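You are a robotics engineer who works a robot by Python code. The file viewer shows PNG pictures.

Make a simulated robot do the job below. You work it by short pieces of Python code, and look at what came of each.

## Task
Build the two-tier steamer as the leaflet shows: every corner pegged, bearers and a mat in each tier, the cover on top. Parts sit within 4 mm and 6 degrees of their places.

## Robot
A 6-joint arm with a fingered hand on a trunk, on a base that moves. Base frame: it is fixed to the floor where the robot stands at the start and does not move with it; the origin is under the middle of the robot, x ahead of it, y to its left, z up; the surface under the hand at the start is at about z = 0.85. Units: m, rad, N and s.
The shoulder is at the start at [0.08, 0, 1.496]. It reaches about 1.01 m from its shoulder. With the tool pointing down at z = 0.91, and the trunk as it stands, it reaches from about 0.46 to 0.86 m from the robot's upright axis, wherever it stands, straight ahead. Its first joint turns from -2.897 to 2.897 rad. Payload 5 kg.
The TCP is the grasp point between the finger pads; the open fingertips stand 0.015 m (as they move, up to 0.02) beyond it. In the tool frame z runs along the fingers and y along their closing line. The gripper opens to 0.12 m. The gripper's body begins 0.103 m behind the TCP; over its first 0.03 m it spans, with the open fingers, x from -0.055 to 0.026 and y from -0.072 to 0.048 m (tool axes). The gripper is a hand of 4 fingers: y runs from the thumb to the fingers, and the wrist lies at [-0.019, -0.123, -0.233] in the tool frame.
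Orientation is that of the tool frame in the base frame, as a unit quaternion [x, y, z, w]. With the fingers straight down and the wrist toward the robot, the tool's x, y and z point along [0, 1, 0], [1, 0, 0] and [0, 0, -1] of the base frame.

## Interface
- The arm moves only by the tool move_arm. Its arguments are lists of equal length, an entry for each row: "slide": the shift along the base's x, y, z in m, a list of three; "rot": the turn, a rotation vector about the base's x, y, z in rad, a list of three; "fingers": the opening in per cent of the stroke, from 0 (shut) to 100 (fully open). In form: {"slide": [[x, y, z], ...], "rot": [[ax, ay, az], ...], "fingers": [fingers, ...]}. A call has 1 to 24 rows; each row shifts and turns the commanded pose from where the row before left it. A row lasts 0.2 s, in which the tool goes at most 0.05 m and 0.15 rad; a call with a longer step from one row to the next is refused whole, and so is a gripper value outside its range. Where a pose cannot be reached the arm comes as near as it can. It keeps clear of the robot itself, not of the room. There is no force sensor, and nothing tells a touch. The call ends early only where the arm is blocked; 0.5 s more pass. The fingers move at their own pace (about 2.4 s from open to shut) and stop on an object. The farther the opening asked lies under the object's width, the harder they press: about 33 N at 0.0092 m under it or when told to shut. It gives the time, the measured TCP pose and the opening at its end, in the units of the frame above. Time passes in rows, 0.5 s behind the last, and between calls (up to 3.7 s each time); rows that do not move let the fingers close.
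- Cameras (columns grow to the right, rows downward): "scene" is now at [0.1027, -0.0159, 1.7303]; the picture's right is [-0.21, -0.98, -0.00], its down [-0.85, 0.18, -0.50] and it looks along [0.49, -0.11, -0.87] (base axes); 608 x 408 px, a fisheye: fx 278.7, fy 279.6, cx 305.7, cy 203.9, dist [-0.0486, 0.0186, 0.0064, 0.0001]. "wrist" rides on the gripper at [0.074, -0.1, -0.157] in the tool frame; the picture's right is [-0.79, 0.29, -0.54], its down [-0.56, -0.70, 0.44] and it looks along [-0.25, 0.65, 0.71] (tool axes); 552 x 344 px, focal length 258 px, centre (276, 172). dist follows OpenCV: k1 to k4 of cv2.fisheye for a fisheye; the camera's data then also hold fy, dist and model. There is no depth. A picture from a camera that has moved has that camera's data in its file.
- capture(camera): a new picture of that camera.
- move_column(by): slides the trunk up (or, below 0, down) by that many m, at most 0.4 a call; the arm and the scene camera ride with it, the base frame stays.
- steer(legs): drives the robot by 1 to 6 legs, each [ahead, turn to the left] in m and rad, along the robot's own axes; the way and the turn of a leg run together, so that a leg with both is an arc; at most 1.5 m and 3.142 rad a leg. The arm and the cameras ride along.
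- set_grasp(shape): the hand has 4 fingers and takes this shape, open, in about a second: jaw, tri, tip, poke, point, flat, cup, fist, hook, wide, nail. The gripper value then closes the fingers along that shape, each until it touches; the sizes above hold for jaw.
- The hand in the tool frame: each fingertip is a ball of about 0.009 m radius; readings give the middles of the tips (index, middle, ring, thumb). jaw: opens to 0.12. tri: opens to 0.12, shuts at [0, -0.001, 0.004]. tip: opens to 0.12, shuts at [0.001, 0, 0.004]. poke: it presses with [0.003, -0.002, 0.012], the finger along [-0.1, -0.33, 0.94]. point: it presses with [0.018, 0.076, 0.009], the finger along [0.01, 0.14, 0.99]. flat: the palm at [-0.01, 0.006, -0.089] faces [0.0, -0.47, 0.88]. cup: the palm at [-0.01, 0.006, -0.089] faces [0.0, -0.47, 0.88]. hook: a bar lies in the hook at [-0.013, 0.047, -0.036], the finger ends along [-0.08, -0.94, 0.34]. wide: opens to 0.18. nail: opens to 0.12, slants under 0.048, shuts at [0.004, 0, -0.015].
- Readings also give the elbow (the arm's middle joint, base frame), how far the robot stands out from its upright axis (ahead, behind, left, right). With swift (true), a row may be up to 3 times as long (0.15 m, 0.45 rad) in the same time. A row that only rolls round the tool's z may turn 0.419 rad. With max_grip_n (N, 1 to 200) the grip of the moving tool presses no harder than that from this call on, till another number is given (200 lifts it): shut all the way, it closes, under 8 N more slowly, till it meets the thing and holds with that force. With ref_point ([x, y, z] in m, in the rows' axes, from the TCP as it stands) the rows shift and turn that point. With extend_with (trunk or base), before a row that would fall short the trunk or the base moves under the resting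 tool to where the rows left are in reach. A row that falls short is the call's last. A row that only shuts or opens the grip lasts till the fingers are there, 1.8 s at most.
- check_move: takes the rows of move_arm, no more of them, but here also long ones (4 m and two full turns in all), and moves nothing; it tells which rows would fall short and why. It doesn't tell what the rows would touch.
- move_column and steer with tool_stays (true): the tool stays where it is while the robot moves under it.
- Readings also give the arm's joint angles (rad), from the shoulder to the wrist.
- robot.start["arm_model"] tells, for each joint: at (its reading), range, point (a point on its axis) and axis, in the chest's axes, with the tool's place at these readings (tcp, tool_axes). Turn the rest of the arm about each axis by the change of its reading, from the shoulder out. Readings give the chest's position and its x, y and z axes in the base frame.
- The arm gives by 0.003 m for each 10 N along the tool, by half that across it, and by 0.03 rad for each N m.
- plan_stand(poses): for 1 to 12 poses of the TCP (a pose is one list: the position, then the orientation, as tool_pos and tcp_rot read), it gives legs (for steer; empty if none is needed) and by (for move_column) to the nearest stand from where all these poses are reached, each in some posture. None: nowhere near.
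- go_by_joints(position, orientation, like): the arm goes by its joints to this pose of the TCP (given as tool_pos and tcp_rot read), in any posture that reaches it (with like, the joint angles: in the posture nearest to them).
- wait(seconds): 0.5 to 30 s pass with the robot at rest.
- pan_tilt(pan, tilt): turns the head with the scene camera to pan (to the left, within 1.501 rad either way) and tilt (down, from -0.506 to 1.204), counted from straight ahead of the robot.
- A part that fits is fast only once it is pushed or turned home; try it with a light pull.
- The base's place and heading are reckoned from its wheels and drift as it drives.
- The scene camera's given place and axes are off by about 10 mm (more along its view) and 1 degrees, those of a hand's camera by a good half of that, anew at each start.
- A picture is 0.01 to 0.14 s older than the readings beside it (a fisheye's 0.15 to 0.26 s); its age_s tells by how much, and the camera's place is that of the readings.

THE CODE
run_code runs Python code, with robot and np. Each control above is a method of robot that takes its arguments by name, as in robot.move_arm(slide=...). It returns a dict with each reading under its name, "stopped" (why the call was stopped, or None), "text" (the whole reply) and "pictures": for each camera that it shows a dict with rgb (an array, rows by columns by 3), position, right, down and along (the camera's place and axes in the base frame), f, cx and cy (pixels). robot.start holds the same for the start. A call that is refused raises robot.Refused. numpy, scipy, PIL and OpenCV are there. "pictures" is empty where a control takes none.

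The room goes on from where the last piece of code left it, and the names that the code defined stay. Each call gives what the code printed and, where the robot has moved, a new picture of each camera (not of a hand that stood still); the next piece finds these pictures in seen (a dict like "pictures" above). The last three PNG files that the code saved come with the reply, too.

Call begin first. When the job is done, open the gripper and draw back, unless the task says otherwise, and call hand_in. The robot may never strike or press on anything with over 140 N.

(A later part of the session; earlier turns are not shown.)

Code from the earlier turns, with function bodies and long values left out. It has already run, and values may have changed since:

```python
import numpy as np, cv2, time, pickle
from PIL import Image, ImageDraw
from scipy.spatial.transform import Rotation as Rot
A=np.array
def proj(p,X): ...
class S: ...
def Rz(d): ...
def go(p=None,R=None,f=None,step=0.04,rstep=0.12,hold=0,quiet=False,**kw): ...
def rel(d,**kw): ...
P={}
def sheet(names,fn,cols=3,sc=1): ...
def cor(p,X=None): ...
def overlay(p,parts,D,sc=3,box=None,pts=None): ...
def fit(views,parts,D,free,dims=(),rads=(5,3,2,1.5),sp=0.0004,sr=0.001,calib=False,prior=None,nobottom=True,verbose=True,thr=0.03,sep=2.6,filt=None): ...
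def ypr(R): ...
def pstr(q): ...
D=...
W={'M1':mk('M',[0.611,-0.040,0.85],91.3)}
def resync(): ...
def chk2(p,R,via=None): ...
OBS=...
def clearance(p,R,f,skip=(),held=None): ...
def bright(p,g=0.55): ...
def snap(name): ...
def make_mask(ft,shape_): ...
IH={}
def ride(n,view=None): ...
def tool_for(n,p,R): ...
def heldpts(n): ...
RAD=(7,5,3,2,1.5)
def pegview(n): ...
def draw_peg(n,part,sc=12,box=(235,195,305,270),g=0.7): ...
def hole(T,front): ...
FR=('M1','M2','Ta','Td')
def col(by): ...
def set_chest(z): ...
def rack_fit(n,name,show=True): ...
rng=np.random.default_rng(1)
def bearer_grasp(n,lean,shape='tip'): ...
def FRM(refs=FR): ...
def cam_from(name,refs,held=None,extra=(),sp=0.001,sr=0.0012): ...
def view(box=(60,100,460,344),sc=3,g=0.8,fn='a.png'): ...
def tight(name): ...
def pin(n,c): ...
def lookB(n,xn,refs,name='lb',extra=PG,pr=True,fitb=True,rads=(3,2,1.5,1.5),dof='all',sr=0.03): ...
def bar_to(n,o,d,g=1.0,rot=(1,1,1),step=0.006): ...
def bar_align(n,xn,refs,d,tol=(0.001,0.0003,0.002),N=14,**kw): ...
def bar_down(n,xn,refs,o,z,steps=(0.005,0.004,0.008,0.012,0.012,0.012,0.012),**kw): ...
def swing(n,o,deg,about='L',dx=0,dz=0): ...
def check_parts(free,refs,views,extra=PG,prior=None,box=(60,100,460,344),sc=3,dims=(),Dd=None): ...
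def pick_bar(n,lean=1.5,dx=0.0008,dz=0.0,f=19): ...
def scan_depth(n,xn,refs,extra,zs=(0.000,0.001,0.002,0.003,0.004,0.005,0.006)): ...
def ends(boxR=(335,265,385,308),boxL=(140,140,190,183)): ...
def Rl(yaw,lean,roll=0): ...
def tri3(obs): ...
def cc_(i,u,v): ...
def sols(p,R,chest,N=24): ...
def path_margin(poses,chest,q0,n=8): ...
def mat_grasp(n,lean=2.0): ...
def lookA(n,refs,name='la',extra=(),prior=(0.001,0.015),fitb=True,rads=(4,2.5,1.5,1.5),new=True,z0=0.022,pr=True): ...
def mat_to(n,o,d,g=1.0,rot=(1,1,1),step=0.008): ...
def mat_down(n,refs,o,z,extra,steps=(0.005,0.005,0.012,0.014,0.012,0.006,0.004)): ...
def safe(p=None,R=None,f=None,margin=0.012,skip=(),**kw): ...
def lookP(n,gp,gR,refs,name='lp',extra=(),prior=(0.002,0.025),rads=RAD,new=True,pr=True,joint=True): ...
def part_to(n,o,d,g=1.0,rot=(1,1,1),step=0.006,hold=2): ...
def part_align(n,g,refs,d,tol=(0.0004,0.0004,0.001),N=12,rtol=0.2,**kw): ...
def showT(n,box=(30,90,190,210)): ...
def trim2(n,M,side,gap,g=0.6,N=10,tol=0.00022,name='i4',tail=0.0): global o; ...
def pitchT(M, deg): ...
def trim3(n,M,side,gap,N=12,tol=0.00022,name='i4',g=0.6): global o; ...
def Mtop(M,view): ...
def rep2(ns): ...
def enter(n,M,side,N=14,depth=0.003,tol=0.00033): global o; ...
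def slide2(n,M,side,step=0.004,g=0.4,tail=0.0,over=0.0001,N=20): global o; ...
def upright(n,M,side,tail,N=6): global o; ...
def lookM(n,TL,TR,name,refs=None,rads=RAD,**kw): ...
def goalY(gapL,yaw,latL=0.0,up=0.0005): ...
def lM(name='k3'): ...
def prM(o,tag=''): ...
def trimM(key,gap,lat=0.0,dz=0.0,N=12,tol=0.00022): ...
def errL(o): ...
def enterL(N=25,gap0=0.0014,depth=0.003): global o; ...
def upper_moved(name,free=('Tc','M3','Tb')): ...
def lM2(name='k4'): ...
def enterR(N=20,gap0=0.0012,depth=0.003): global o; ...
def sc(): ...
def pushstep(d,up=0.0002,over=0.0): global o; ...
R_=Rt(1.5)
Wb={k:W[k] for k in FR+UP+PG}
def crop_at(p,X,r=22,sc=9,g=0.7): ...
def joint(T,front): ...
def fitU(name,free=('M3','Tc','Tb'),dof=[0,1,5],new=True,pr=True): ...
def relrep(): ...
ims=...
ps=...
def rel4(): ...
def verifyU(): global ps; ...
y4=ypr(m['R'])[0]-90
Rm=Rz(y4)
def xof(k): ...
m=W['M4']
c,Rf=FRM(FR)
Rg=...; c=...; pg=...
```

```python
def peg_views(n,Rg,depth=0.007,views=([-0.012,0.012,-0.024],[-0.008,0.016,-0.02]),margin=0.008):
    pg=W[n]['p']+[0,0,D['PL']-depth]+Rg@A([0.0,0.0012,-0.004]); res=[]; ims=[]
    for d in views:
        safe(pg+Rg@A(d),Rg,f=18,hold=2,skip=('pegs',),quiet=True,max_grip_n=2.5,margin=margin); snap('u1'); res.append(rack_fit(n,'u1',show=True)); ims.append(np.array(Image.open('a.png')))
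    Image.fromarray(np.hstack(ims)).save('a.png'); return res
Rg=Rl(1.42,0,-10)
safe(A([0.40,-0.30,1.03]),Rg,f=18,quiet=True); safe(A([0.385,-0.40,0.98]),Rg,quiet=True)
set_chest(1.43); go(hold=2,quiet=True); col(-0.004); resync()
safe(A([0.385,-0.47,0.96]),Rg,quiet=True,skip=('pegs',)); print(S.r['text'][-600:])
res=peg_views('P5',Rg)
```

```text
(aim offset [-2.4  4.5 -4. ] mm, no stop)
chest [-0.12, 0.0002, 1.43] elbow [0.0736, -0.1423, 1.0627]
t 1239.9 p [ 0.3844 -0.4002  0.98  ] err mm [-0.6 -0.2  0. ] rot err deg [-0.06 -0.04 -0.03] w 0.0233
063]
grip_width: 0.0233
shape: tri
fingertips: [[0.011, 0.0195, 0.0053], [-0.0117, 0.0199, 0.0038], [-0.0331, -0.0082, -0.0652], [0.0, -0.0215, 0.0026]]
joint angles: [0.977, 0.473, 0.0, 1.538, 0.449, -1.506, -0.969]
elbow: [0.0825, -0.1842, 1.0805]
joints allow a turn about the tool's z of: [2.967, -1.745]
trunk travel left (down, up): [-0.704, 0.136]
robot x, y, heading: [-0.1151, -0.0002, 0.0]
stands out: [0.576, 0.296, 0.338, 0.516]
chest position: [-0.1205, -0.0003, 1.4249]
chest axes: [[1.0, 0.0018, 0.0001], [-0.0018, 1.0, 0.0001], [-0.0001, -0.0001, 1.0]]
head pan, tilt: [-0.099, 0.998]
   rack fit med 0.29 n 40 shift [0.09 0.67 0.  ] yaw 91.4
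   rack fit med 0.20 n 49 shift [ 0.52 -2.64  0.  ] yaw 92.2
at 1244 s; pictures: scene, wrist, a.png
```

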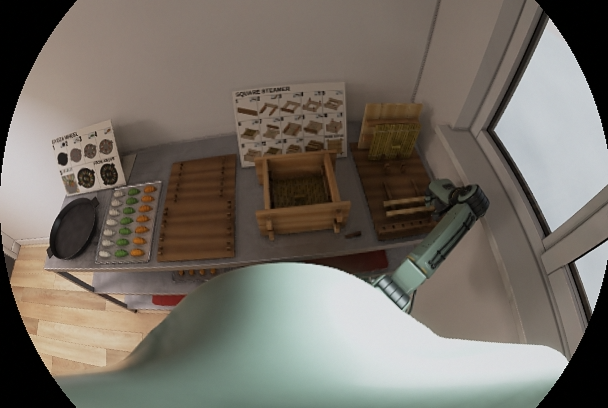

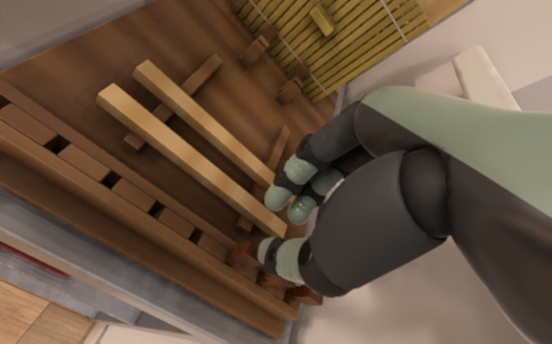

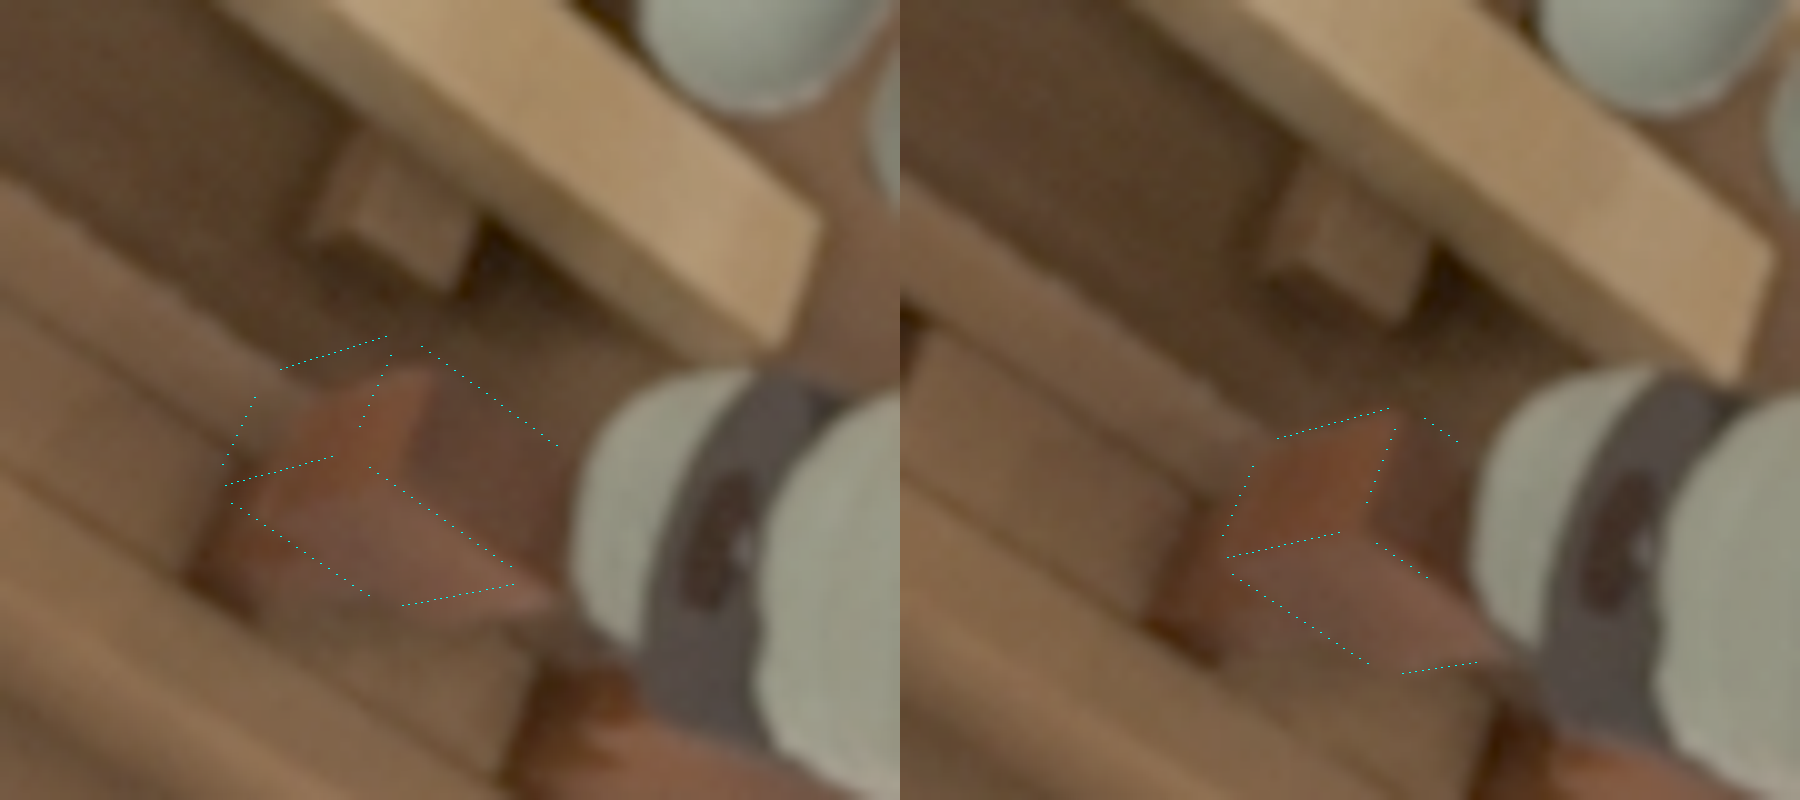

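```python
W['P5']['p']=res[1]['p'].copy()
pg=W['P5']['p']+[0,0,0.047]; vs=[]
for i,d in enumerate(([-0.012,0.008,-0.028],[-0.022,0.004,-0.03],[-0.006,0.002,-0.026],[0.06,0.01,-0.05],[0.03,0.05,-0.04])):
    safe(pg+Rg@A(d),Rg,hold=2,skip=('pegs',),quiet=True,margin=0.008); snap('u%d'%i); tight('u%d'%i); vs.append(cor('u%d'%i))
Wb={k:W[k] for k in ('B3','B4')}
ps=fit(vs,Wb,D,{'B3':[0,1,5],'B4':[0,1,5]},rads=RAD,sp=0.001,sr=0.0012,prior={k:(0.003,0.02) for k in Wb}); print(np.round(fit.dv[:,:3]*1e3,1))
def rack_fit2(n,name,refs=('B3','B4'),rads=(4,2.5,1.5,1.5),dof='xyr'):
    tight(name); q0,_=cam_from(name,refs); q=pegview(name); q['hm']=make_mask(P[name]['ft'],'tri')
    q.update({k:q0[k] for k in ('position','right','down','along','tp','tR')})
    Wp={n:dict(kind='PH',p=W[n]['p'].copy(),R=W[n]['R'].copy())}
    r=fit([q],Wp,D,{n:dof},rads=rads,sp=1e-6,sr=1e-6,nobottom=False,prior={n:(0.002,0.04)},sep=2.0,verbose=False)
    print('   rack fit med %.2f n %d'%(np.median(abs(fit.e)),len(fit.e)),'p',np.round(Wp[n]['p']*1e3,2),'yaw',np.round(ypr(Wp[n]['R'])[0],1),'dcam',np.round(q0['dv'][:3]*1e3,1))
    u,v=np.round(proj(r[0],Wp[n]['p']+[0,0,0.045])).astype(int); rack_fit2.im=overlay(bright(r[0],0.6),Wp,D,8,(u-30,v-30,u+30,v+30))
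    return Wp[n]
ims=[]; res=[]
for i in range(3): res.append(rack_fit2('P5','u%d'%i)); ims.append(rack_fit2.im)
Image.fromarray(np.hstack(ims)).save('a.png'); Image.fromarray(overlay(bright(ps[0],0.7),Wb,D,3,(60,40,400,330))).save('b.png')
```

```text
Traceback (most recent call last):
  File "code238", line 4, in <module>
    safe(pg+Rg@A(d),Rg,hold=2,skip=('pegs',),quiet=True,margin=0.008); snap('u%d'%i); tight('u%d'%i); vs.append(cor('u%d'%i))
    ~~~~^^^^^^^^^^^^^^^^^^^^^^^^^^^^^^^^^^^^^^^^^^^^^^^^^^^^^^^^^^^^^
  File "code167", line 5, in safe
    try: return _safe0(p,R,f,margin,skip,**kw)
                ~~~~~~^^^^^^^^^^^^^^^^^^^^^^^^
RuntimeError: too near sill: 0.008 at t=1.00 going to [ 0.3779 -0.5004  0.9422]
at 1245 s; pictures: scene, wrist
```

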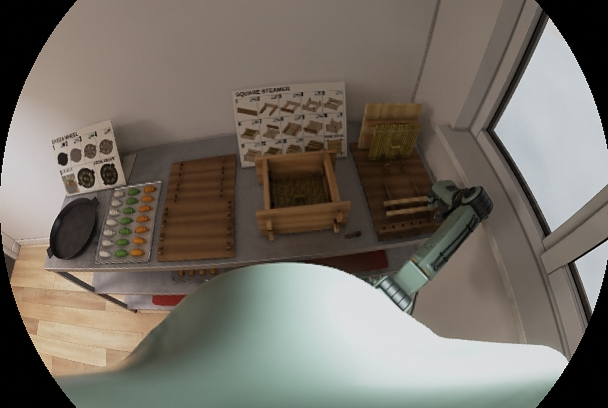

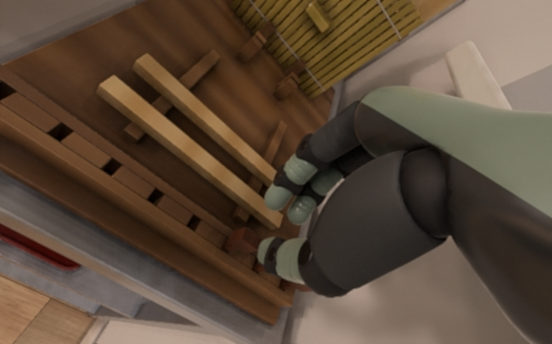

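```python
for i,d in enumerate(([-0.012,0.008,-0.028],[-0.012,0.002,-0.034],[-0.006,0.002,-0.026],[0.06,0.01,-0.05],[0.03,0.05,-0.04])):
    if i: safe(pg+Rg@A(d),Rg,hold=2,skip=('pegs',),quiet=True,margin=0.008)
    snap('u%d'%i); tight('u%d'%i)
vs=[cor('u%d'%i) for i in range(5)]
Wb={k:W[k] for k in ('B3','B4')}
ps=fit(vs,Wb,D,{'B3':[0,1,5],'B4':[0,1,5]},rads=RAD,sp=0.001,sr=0.0012,prior={k:(0.003,0.02) for k in Wb}); print(np.round(fit.dv[:,:3]*1e3,1))
def rack_fit2(n,name,refs=('B3','B4'),rads=(4,2.5,1.5,1.5),dof='xyr'):
    tight(name); q0,_=cam_from(name,refs); q=pegview(name); q['hm']=make_mask(P[name]['ft'],'tri')
    q.update({k:q0[k] for k in ('position','right','down','along','tp','tR')})
    Wp={n:dict(kind='PH',p=W[n]['p'].copy(),R=W[n]['R'].copy())}
    r=fit([q],Wp,D,{n:dof},rads=rads,sp=1e-6,sr=1e-6,nobottom=False,prior={n:(0.002,0.04)},sep=2.0,verbose=False)
    print('   rack fit med %.2f n %d'%(np.median(abs(fit.e)),len(fit.e)),'p',np.round(Wp[n]['p']*1e3,2),'yaw',np.round(ypr(Wp[n]['R'])[0],1),'dcam',np.round(q0['dv'][:3]*1e3,1))
    u,v=np.round(proj(r[0],Wp[n]['p']+[0,0,0.045])).astype(int); rack_fit2.im=overlay(bright(r[0],0.6),Wp,D,8,(u-30,v-30,u+30,v+30))
    return Wp[n]
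ims=[]; res=[]
for i in range(3): res.append(rack_fit2('P5','u%d'%i)); ims.append(rack_fit2.im)
Image.fromarray(np.hstack(ims)).save('a.png'); Image.fromarray(overlay(bright(ps[0],0.7),Wb,D,3,(60,40,400,330))).save('b.png')
```

```text
fit: n 1116 med|e| 0.15 px inl 1.00
   B3 p [ 424.6 -429.9  872. ] ypr [92.04  0.    0.  ] sd [0.5 0.5 0. ] [0.  0.  0.1] n 585
   B4 p [ 466.4 -428.6  872. ] ypr [92.02  0.    0.  ] sd [0.5 0.5 0. ] [0.   0.   0.13] n 531
[[-0.5 -0.4  1.4]
 [-0.3  0.1  1.2]
 [-0.4  0.2  0.4]
 [ 0.3  0.   0.1]
 [ 0.9  0.2  0.5]]
   rack fit med 0.18 n 55 p [ 373.3  -484.59  861.8 ] yaw 90.7 dcam [-0.5 -0.4  1.4]
   rack fit med 0.25 n 64 p [ 373.46 -484.73  861.8 ] yaw 91.0 dcam [-0.3  0.1  1.2]
   rack fit med 0.29 n 50 p [ 373.47 -484.52  861.8 ] yaw 92.2 dcam [-0.4  0.2  0.4]
at 1248 s; pictures: scene, wrist, a.png, b.png
```

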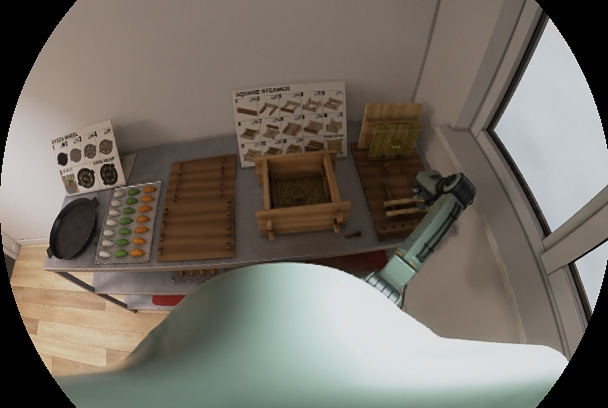

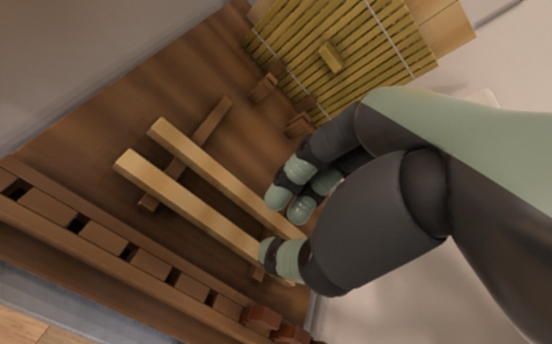

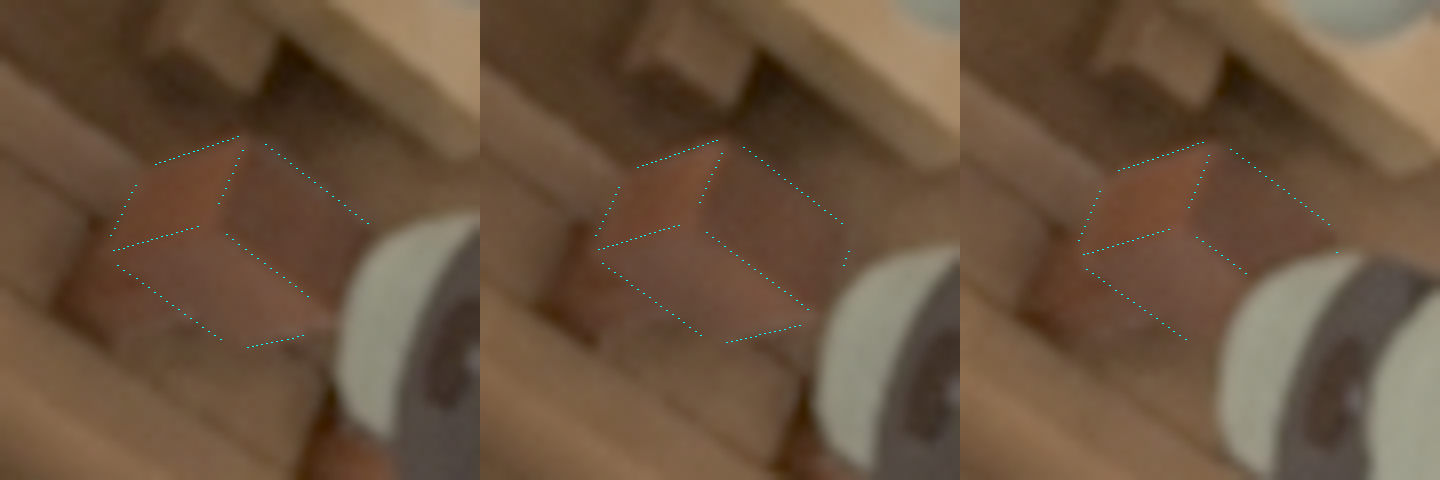

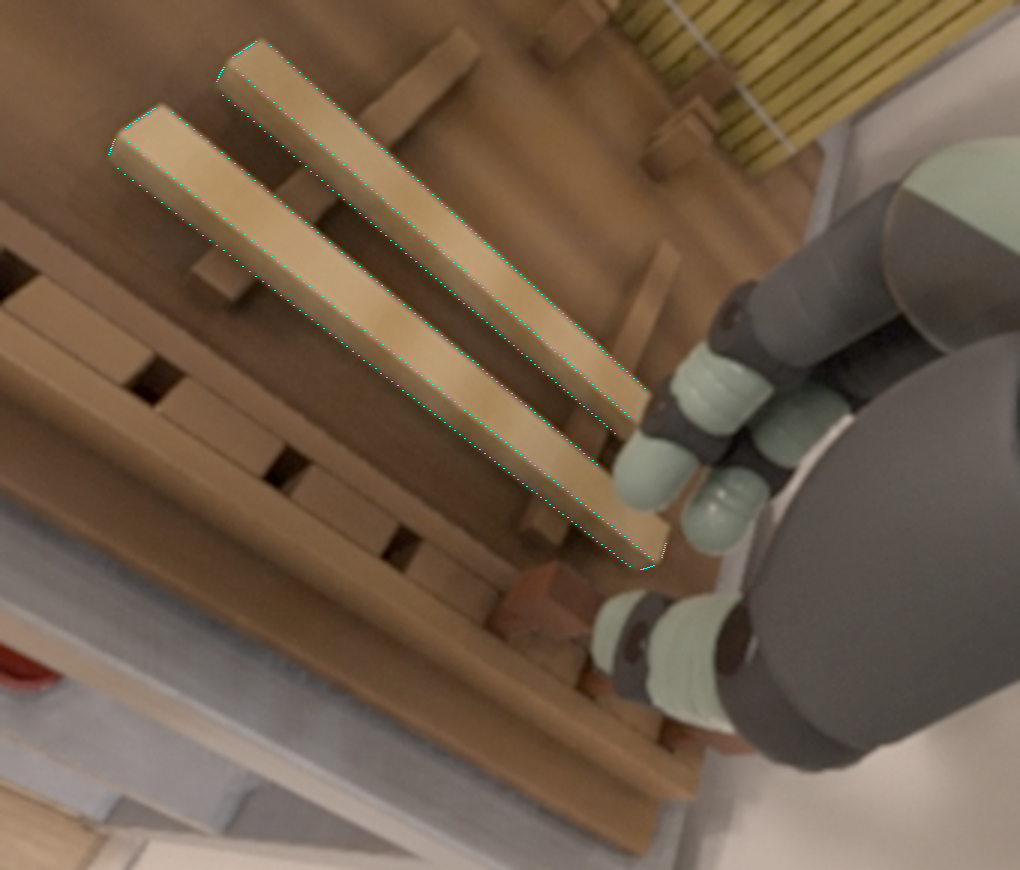

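```python
def rack_multi(ns,names,dof=[0,1,2,5],refs=('B3','B4')):
    qs=[]
    for name in names:
        tight(name); q0,_=cam_from(name,refs); q=pegview(name); q['hm']=make_mask(P[name]['ft'],'tri'); q.update({k:q0[k] for k in ('position','right','down','along','tp','tR')}); qs.append(q)
    Wp={n:dict(kind='PH',p=W[n]['p'].copy(),R=W[n]['R'].copy()) for n in ns}
    r=fit(qs,Wp,D,{n:dof for n in ns},rads=(3,2,1.5,1.5),sp=1e-6,sr=1e-6,nobottom=False,prior={n:(0.003,0.04) for n in ns},sep=2.0)
    ims=[]
    for q in r:
        u,v=np.round(proj(q,Wp[ns[0]]['p']+[0,0,0.045])).astype(int); v=min(v,314); ims.append(overlay(bright(q,0.6),Wp,D,6,(u-25,v-30,u+25,v+30)))
    Image.fromarray(np.hstack(ims)).save('a.png'); return Wp
W['P5']['p']=np.mean([r['p'] for r in res],0)
for k,dy in (('P6',-0.035),('P7',-0.07)): W[k]['p']=W['P5']['p']+Rz(1.7)@A([0,dy,0])
Wp=rack_multi(('P5','P6'),['u%d'%i for i in range(5)])
```

```text
fit: n 280 med|e| 0.22 px inl 0.82
   P5 p [ 374.2 -485.3  860.3] ypr [91.51  0.    0.  ] sd [0.2 0.2 0.4] [0.   0.   0.66] n 227
   P6 p [ 374.8 -518.8  861.5] ypr [90.25  0.    0.  ] sd [0.6 1.5 1.4] [0.   0.   0.98] n 53
at 1248 s; pictures: a.png
```

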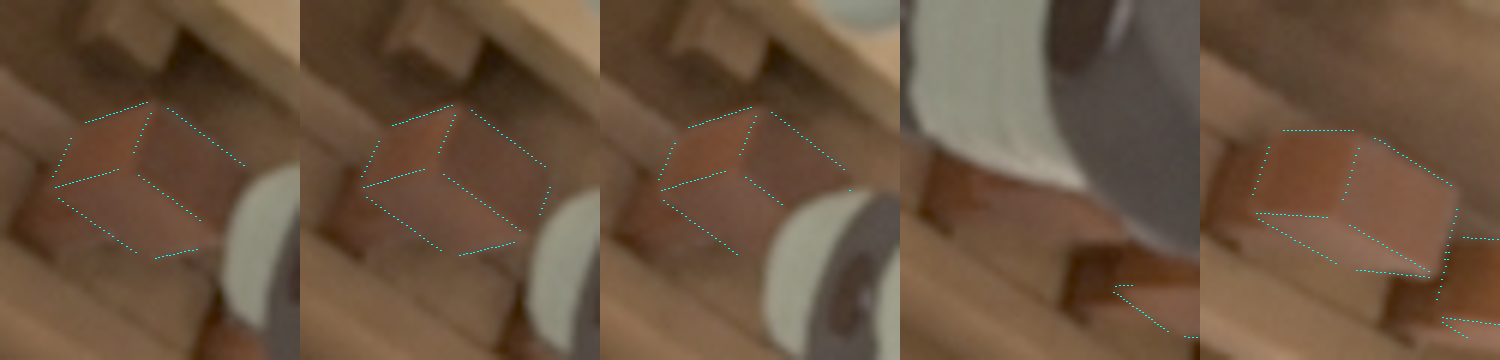

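```python
R35=Rl(1.42,0,-35); p6=W['P6']['p']+[0,0,0.045]
safe(A([0.40,-0.46,0.97]),R35,skip=('pegs',),quiet=True,margin=0.008)
for i,(p,R) in enumerate(((p6+R35@A([-0.012,0.008,-0.028]),R35),(p6+R35@A([0.0,0.04,-0.035]),R35),(p6+R35@A([-0.02,0.03,-0.035]),R35),(A([0.435,-0.48,0.97]),Rl(1.42,0,-15)))):
    print(np.round(p,3),clearance(p,R,18,skip=('pegs',))[:2],chk2(p,R))
    safe(p,R,hold=2,skip=('pegs',),quiet=True,margin=0.008); snap('u%d'%(5+i)); print(S.r['joint angles'],S.r['stands out'])
Wp=rack_multi(('P5','P6','P7'),['u%d'%i for i in range(9)])
sheet(['u5','u6','u7','u8'],'b.png',cols=2)
```

```text
[ 0.382 -0.513  0.937] (np.float64(0.044258584874864365), 'sill') every row is in reach
[0.932, 0.323, 0.0, 1.614, 0.253, -1.115, -1.176] [0.569, 0.296, 0.338, 0.54]
[ 0.414 -0.499  0.935] (np.float64(0.05893251731303094), 'sill') every row is in reach
[0.866, 0.342, 0.0, 1.581, 0.199, -1.087, -1.112] [0.601, 0.296, 0.338, 0.526]
[ 0.404 -0.515  0.947] (np.float64(0.04183850511075274), 'sill') every row is in reach
[0.899, 0.363, 0.0, 1.585, 0.223, -1.119, -1.14] [0.592, 0.296, 0.338, 0.541]
[ 0.435 -0.48   0.97 ] (np.float64(0.0379880988470134), 'sill') every row is in reach
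[0.897, 0.525, 0.0, 1.48, 0.358, -1.415, -0.956] [0.622, 0.296, 0.338, 0.52]
fit: n 969 med|e| 0.27 px inl 0.79
   P5 p [ 373.1 -484.4  862.4] ypr [91.94  0.    0.  ] sd [0.1 0.2 0.2] [0.   0.   0.43] n 479
   P6 p [ 374.5 -520.1  861.8] ypr [91.39  0.    0.  ] sd [0.1 0.3 0.3] [0.   0.   0.42] n 295
   P7 p [ 375.2 -553.3  862.7] ypr [92.64  0.    0.  ] sd [0.2 0.6 0.4] [0.   0.   0.48] n 195
at 1253 s; pictures: scene, wrist, b.png
```

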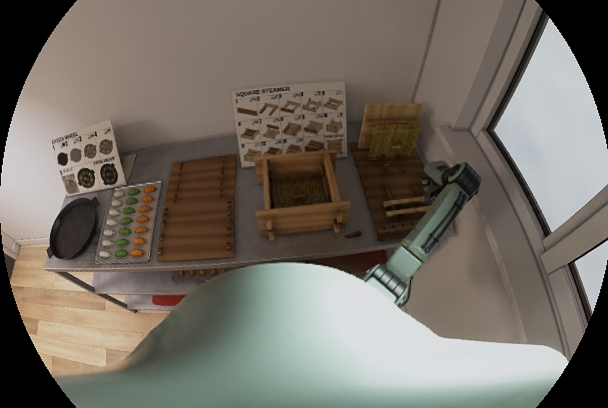

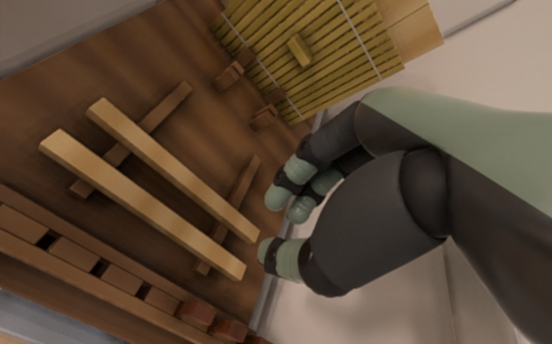

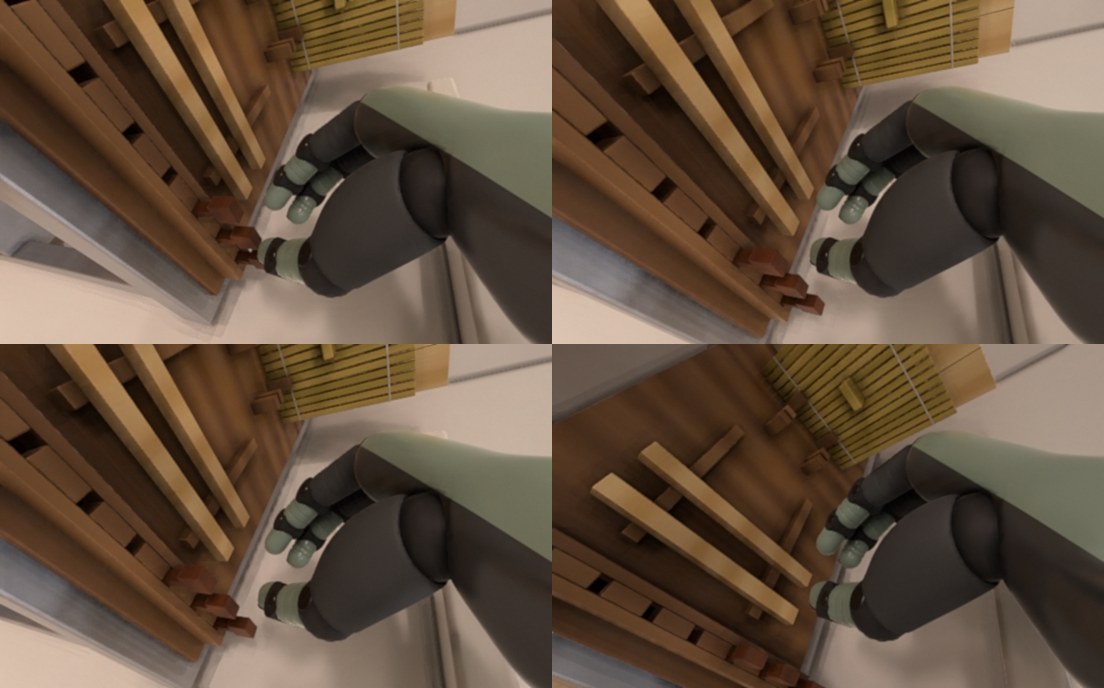

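```python
for k,p in (('P5',[0.3732,-0.4844,0.8622]),('P6',[0.3743,-0.5197,0.8622]),('P7',[0.3754,-0.5538,0.8622])): W[k]['p']=A(p); W[k]['R']=Rz(91.8)
BR=('B3','B4')
def peg_goal(n,Rg,depth=0.008,xoff=0.0003,yoff=0.0002): return W[n]['p']+[0,0,D['PL']-depth]+Rg@A([-xoff,yoff,-0.0042])
def peg_approach(n,Rg,depth=0.008,xoff=0.0003,yoff=0.0002,margin=0.006,N=14,refs=BR):
    pg=peg_goal(n,Rg,depth,xoff,yoff)
    safe(pg+Rg@A([-0.008,0.004,-0.028]),Rg,f=18,hold=2,skip=('pegs',),quiet=True,max_grip_n=2.5,margin=margin); snap('ua'); r=rack_fit2(n,'ua',refs); W[n]['p']=0.5*(W[n]['p']+r['p']); pg=peg_goal(n,Rg,depth,xoff,yoff)
    off=S.cp-S.tp; safe(pg+off+[0,0,0.022],Rg,hold=1,skip=('pegs',),quiet=True,margin=margin); go(pg+off+[0,0,0.002],step=0.008,hold=1,quiet=True); hist=[]
    for i in range(N):
        snap('va'); tight('va'); cam_from('va',refs); e=S.tp-pg
        if abs(e[1])<0.00035 and abs(e[0])<0.0006 and abs(e[2])<0.0007: break
        hist.append(S.cp-e)
        if np.abs(e).max()>0.0025: hist=hist[-1:]
        if abs(e[1])<0.00035 and abs(e[0])<0.0006: col(-e[2]); hist=[]; continue
        go(np.mean(hist[-6:],0)+(rng.normal(0,0.0002,3) if len(hist)>3 else 0),step=0.003,hold=1,quiet=True)
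    print('   at grasp err (world)',np.round(e*1e3,2),i,'rot err',np.round(np.degrees(Rot.from_matrix(S.tR@Rg.T).as_rotvec()),2),S.ft[[0,1,3]].ravel())
    q,_=cam_from('va',refs); Image.fromarray(draw_peg(q,{n:W[n]},box=(225,185,325,280),sc=9)).save('a.png')
Rg=Rl(1.8,0,-28); peg_approach('P5',Rg)
```

```text
rack fit med 0.25 n 62 p [ 373.05 -484.28  862.2 ] yaw 90.3 dcam [-0.7 -0.1  1.3]
   at grasp err (world) [-0.08  0.21  0.33] 3 rot err [-0.15 -0.   -0.17] [ 0.011   0.0195  0.0053 -0.0117  0.0199  0.0038  0.     -0.0215  0.0026]
at 1258 s; pictures: scene, wrist, a.png
```

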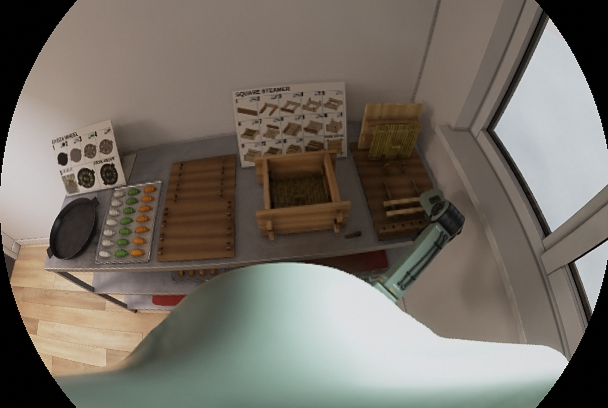

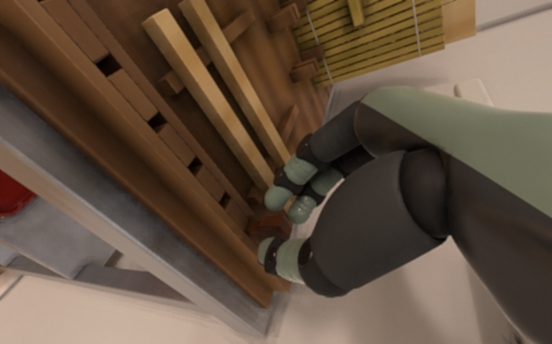

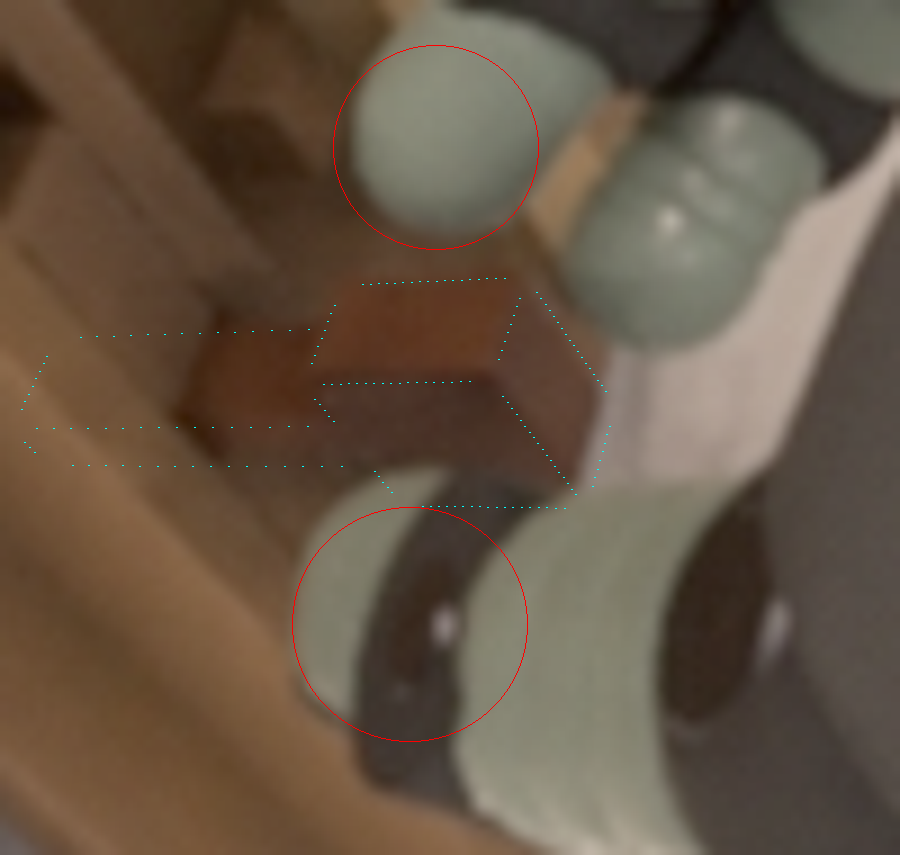

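```python
def peg_close(n,refs=BR,grip=2.5):
    go(f=0,max_grip_n=grip,hold=4,quiet=True); snap('vb'); tight('vb'); q,_=cam_from('vb',refs)
    IH[n]=(S.tR.T@(W[n]['p']-S.tp),S.tR.T@W[n]['R']); S.dn=S.tR.T@A([0,0,-1.]); S.pegd=IH[n][0]@S.dn
    print('   w',S.w,S.ft[[0,1,3]].ravel(),'tip in hand',np.round(IH[n][0]*1e3,1),'depth %.1f'%(S.pegd*1e3))
    return draw_peg(q,{n:W[n]},box=(215,190,315,270),sc=8)
def inhand_img(n,name,box=(215,190,315,270),sc=8):
    ride(n,name); return draw_peg(name,{n:W[n]},box=box,sc=sc)
im=peg_close('P5'); col(0.012); col(0.024); snap('vc'); print('   w',S.w,S.ft[[0,1,3]].ravel())
Image.fromarray(np.hstack([im,inhand_img('P5','vc')])).save('a.png')
```

```text
w 0.0072 [ 0.0117  0.0107  0.0046 -0.0118  0.012   0.0049 -0.0008 -0.0144  0.0023] tip in hand [22.  -0.3 45.3] depth 50.3
   w 0.0071 [ 0.0117  0.0107  0.0046 -0.0118  0.012   0.0049 -0.0008 -0.0144  0.0023]
at 1261 s; pictures: scene, wrist, a.png
```

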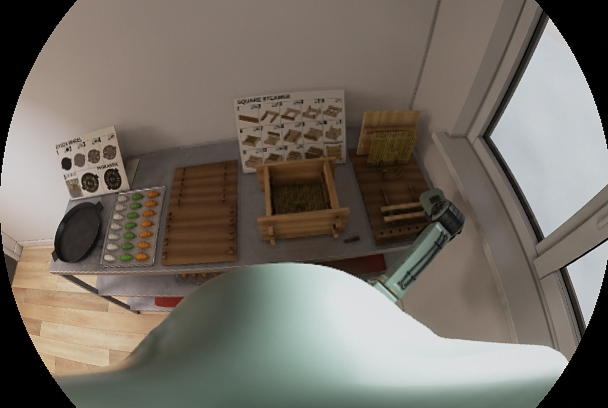

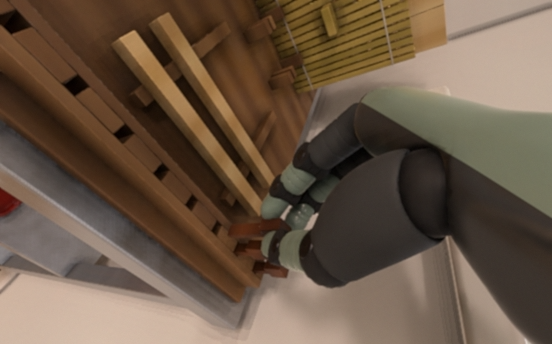

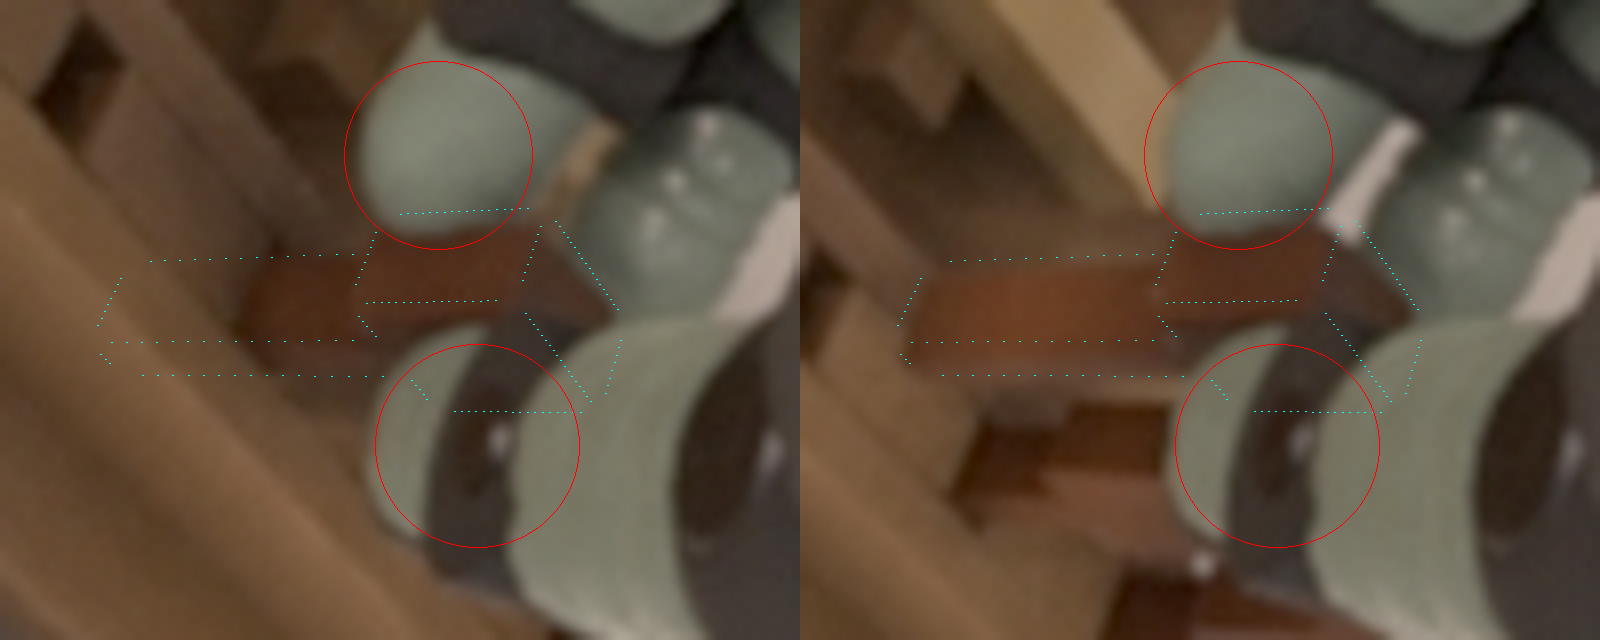

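```python
GR=Rz(91.8)
def carry(n,pts,gR=GR,step=0.03,margin=0.008,skip=()):
    S.held=heldpts(n)
    for p in pts:
        tp,tR=tool_for(n,A(p),gR); safe(tp,tR,step=step,rstep=0.06,hold=1,quiet=True,margin=margin,skip=skip)
rel([0,0.01,0.03],step=0.015,quiet=True)
carry('P5',[[0.385,-0.42,0.96]],skip=('pegs',)); carry('P5',[[0.42,-0.30,1.03]])
set_chest(1.50); go(hold=2,quiet=True); col(-0.004); resync()
for p in ([0.44,0.0,1.03],[0.44,0.22,1.03],[0.44,0.22,0.90]):
    tp,tR=tool_for('P5',A(p),GR); print(chk2(tp,tR))
tp,tR=tool_for('P5',hole('Tc',1),GR); print(chk2(tp,tR))
```

```text
chest [-0.1186, 0.0001, 1.4982] elbow [0.0539, -0.0569, 1.1071]
t 1266.8 p [ 0.4203 -0.3008  1.08  ] err mm [ 0.1 -2.8 -0.3] rot err deg [-0.11 -0.01 -0.04] w 0.0059
every row is in reach
every row is in reach
every row is in reach
every row is in reach
at 1268 s; pictures: scene, wrist
```

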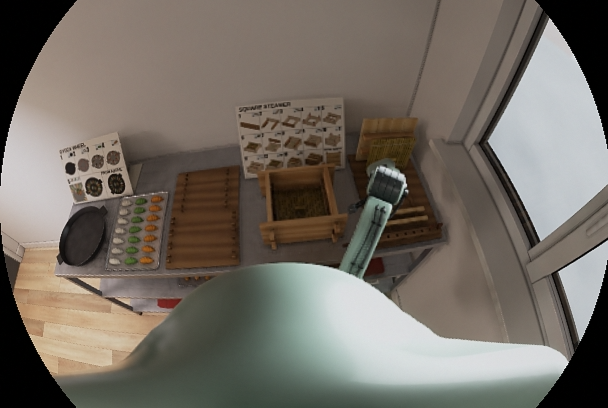

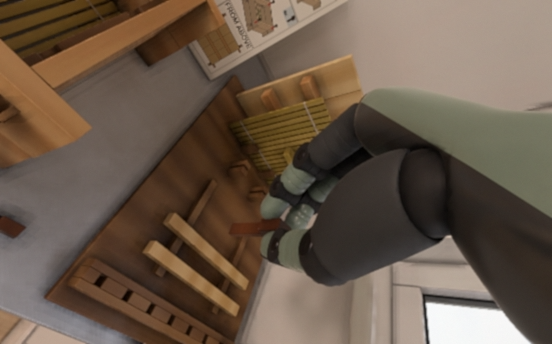

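```python
carry('P5',[[0.44,0.0,1.03],[0.44,0.225,1.03],[0.44,0.225,0.905]]); go(hold=2,quiet=True); snap('vd'); print(S.w,S.ft[[0,1,3]].ravel())
Image.fromarray(np.hstack([inhand_img('P5','vd',sc=10),np.array(Image.fromarray(bright(P['vd'],0.7)['rgb'][190:270,215:315]).resize((1000,800),Image.BICUBIC))])).save('a.png')
```

```text
0.0054 [ 0.0112  0.0085  0.005  -0.011   0.0126  0.005  -0.0003 -0.015   0.0044]
at 1275 s; pictures: scene, wrist, a.png
```

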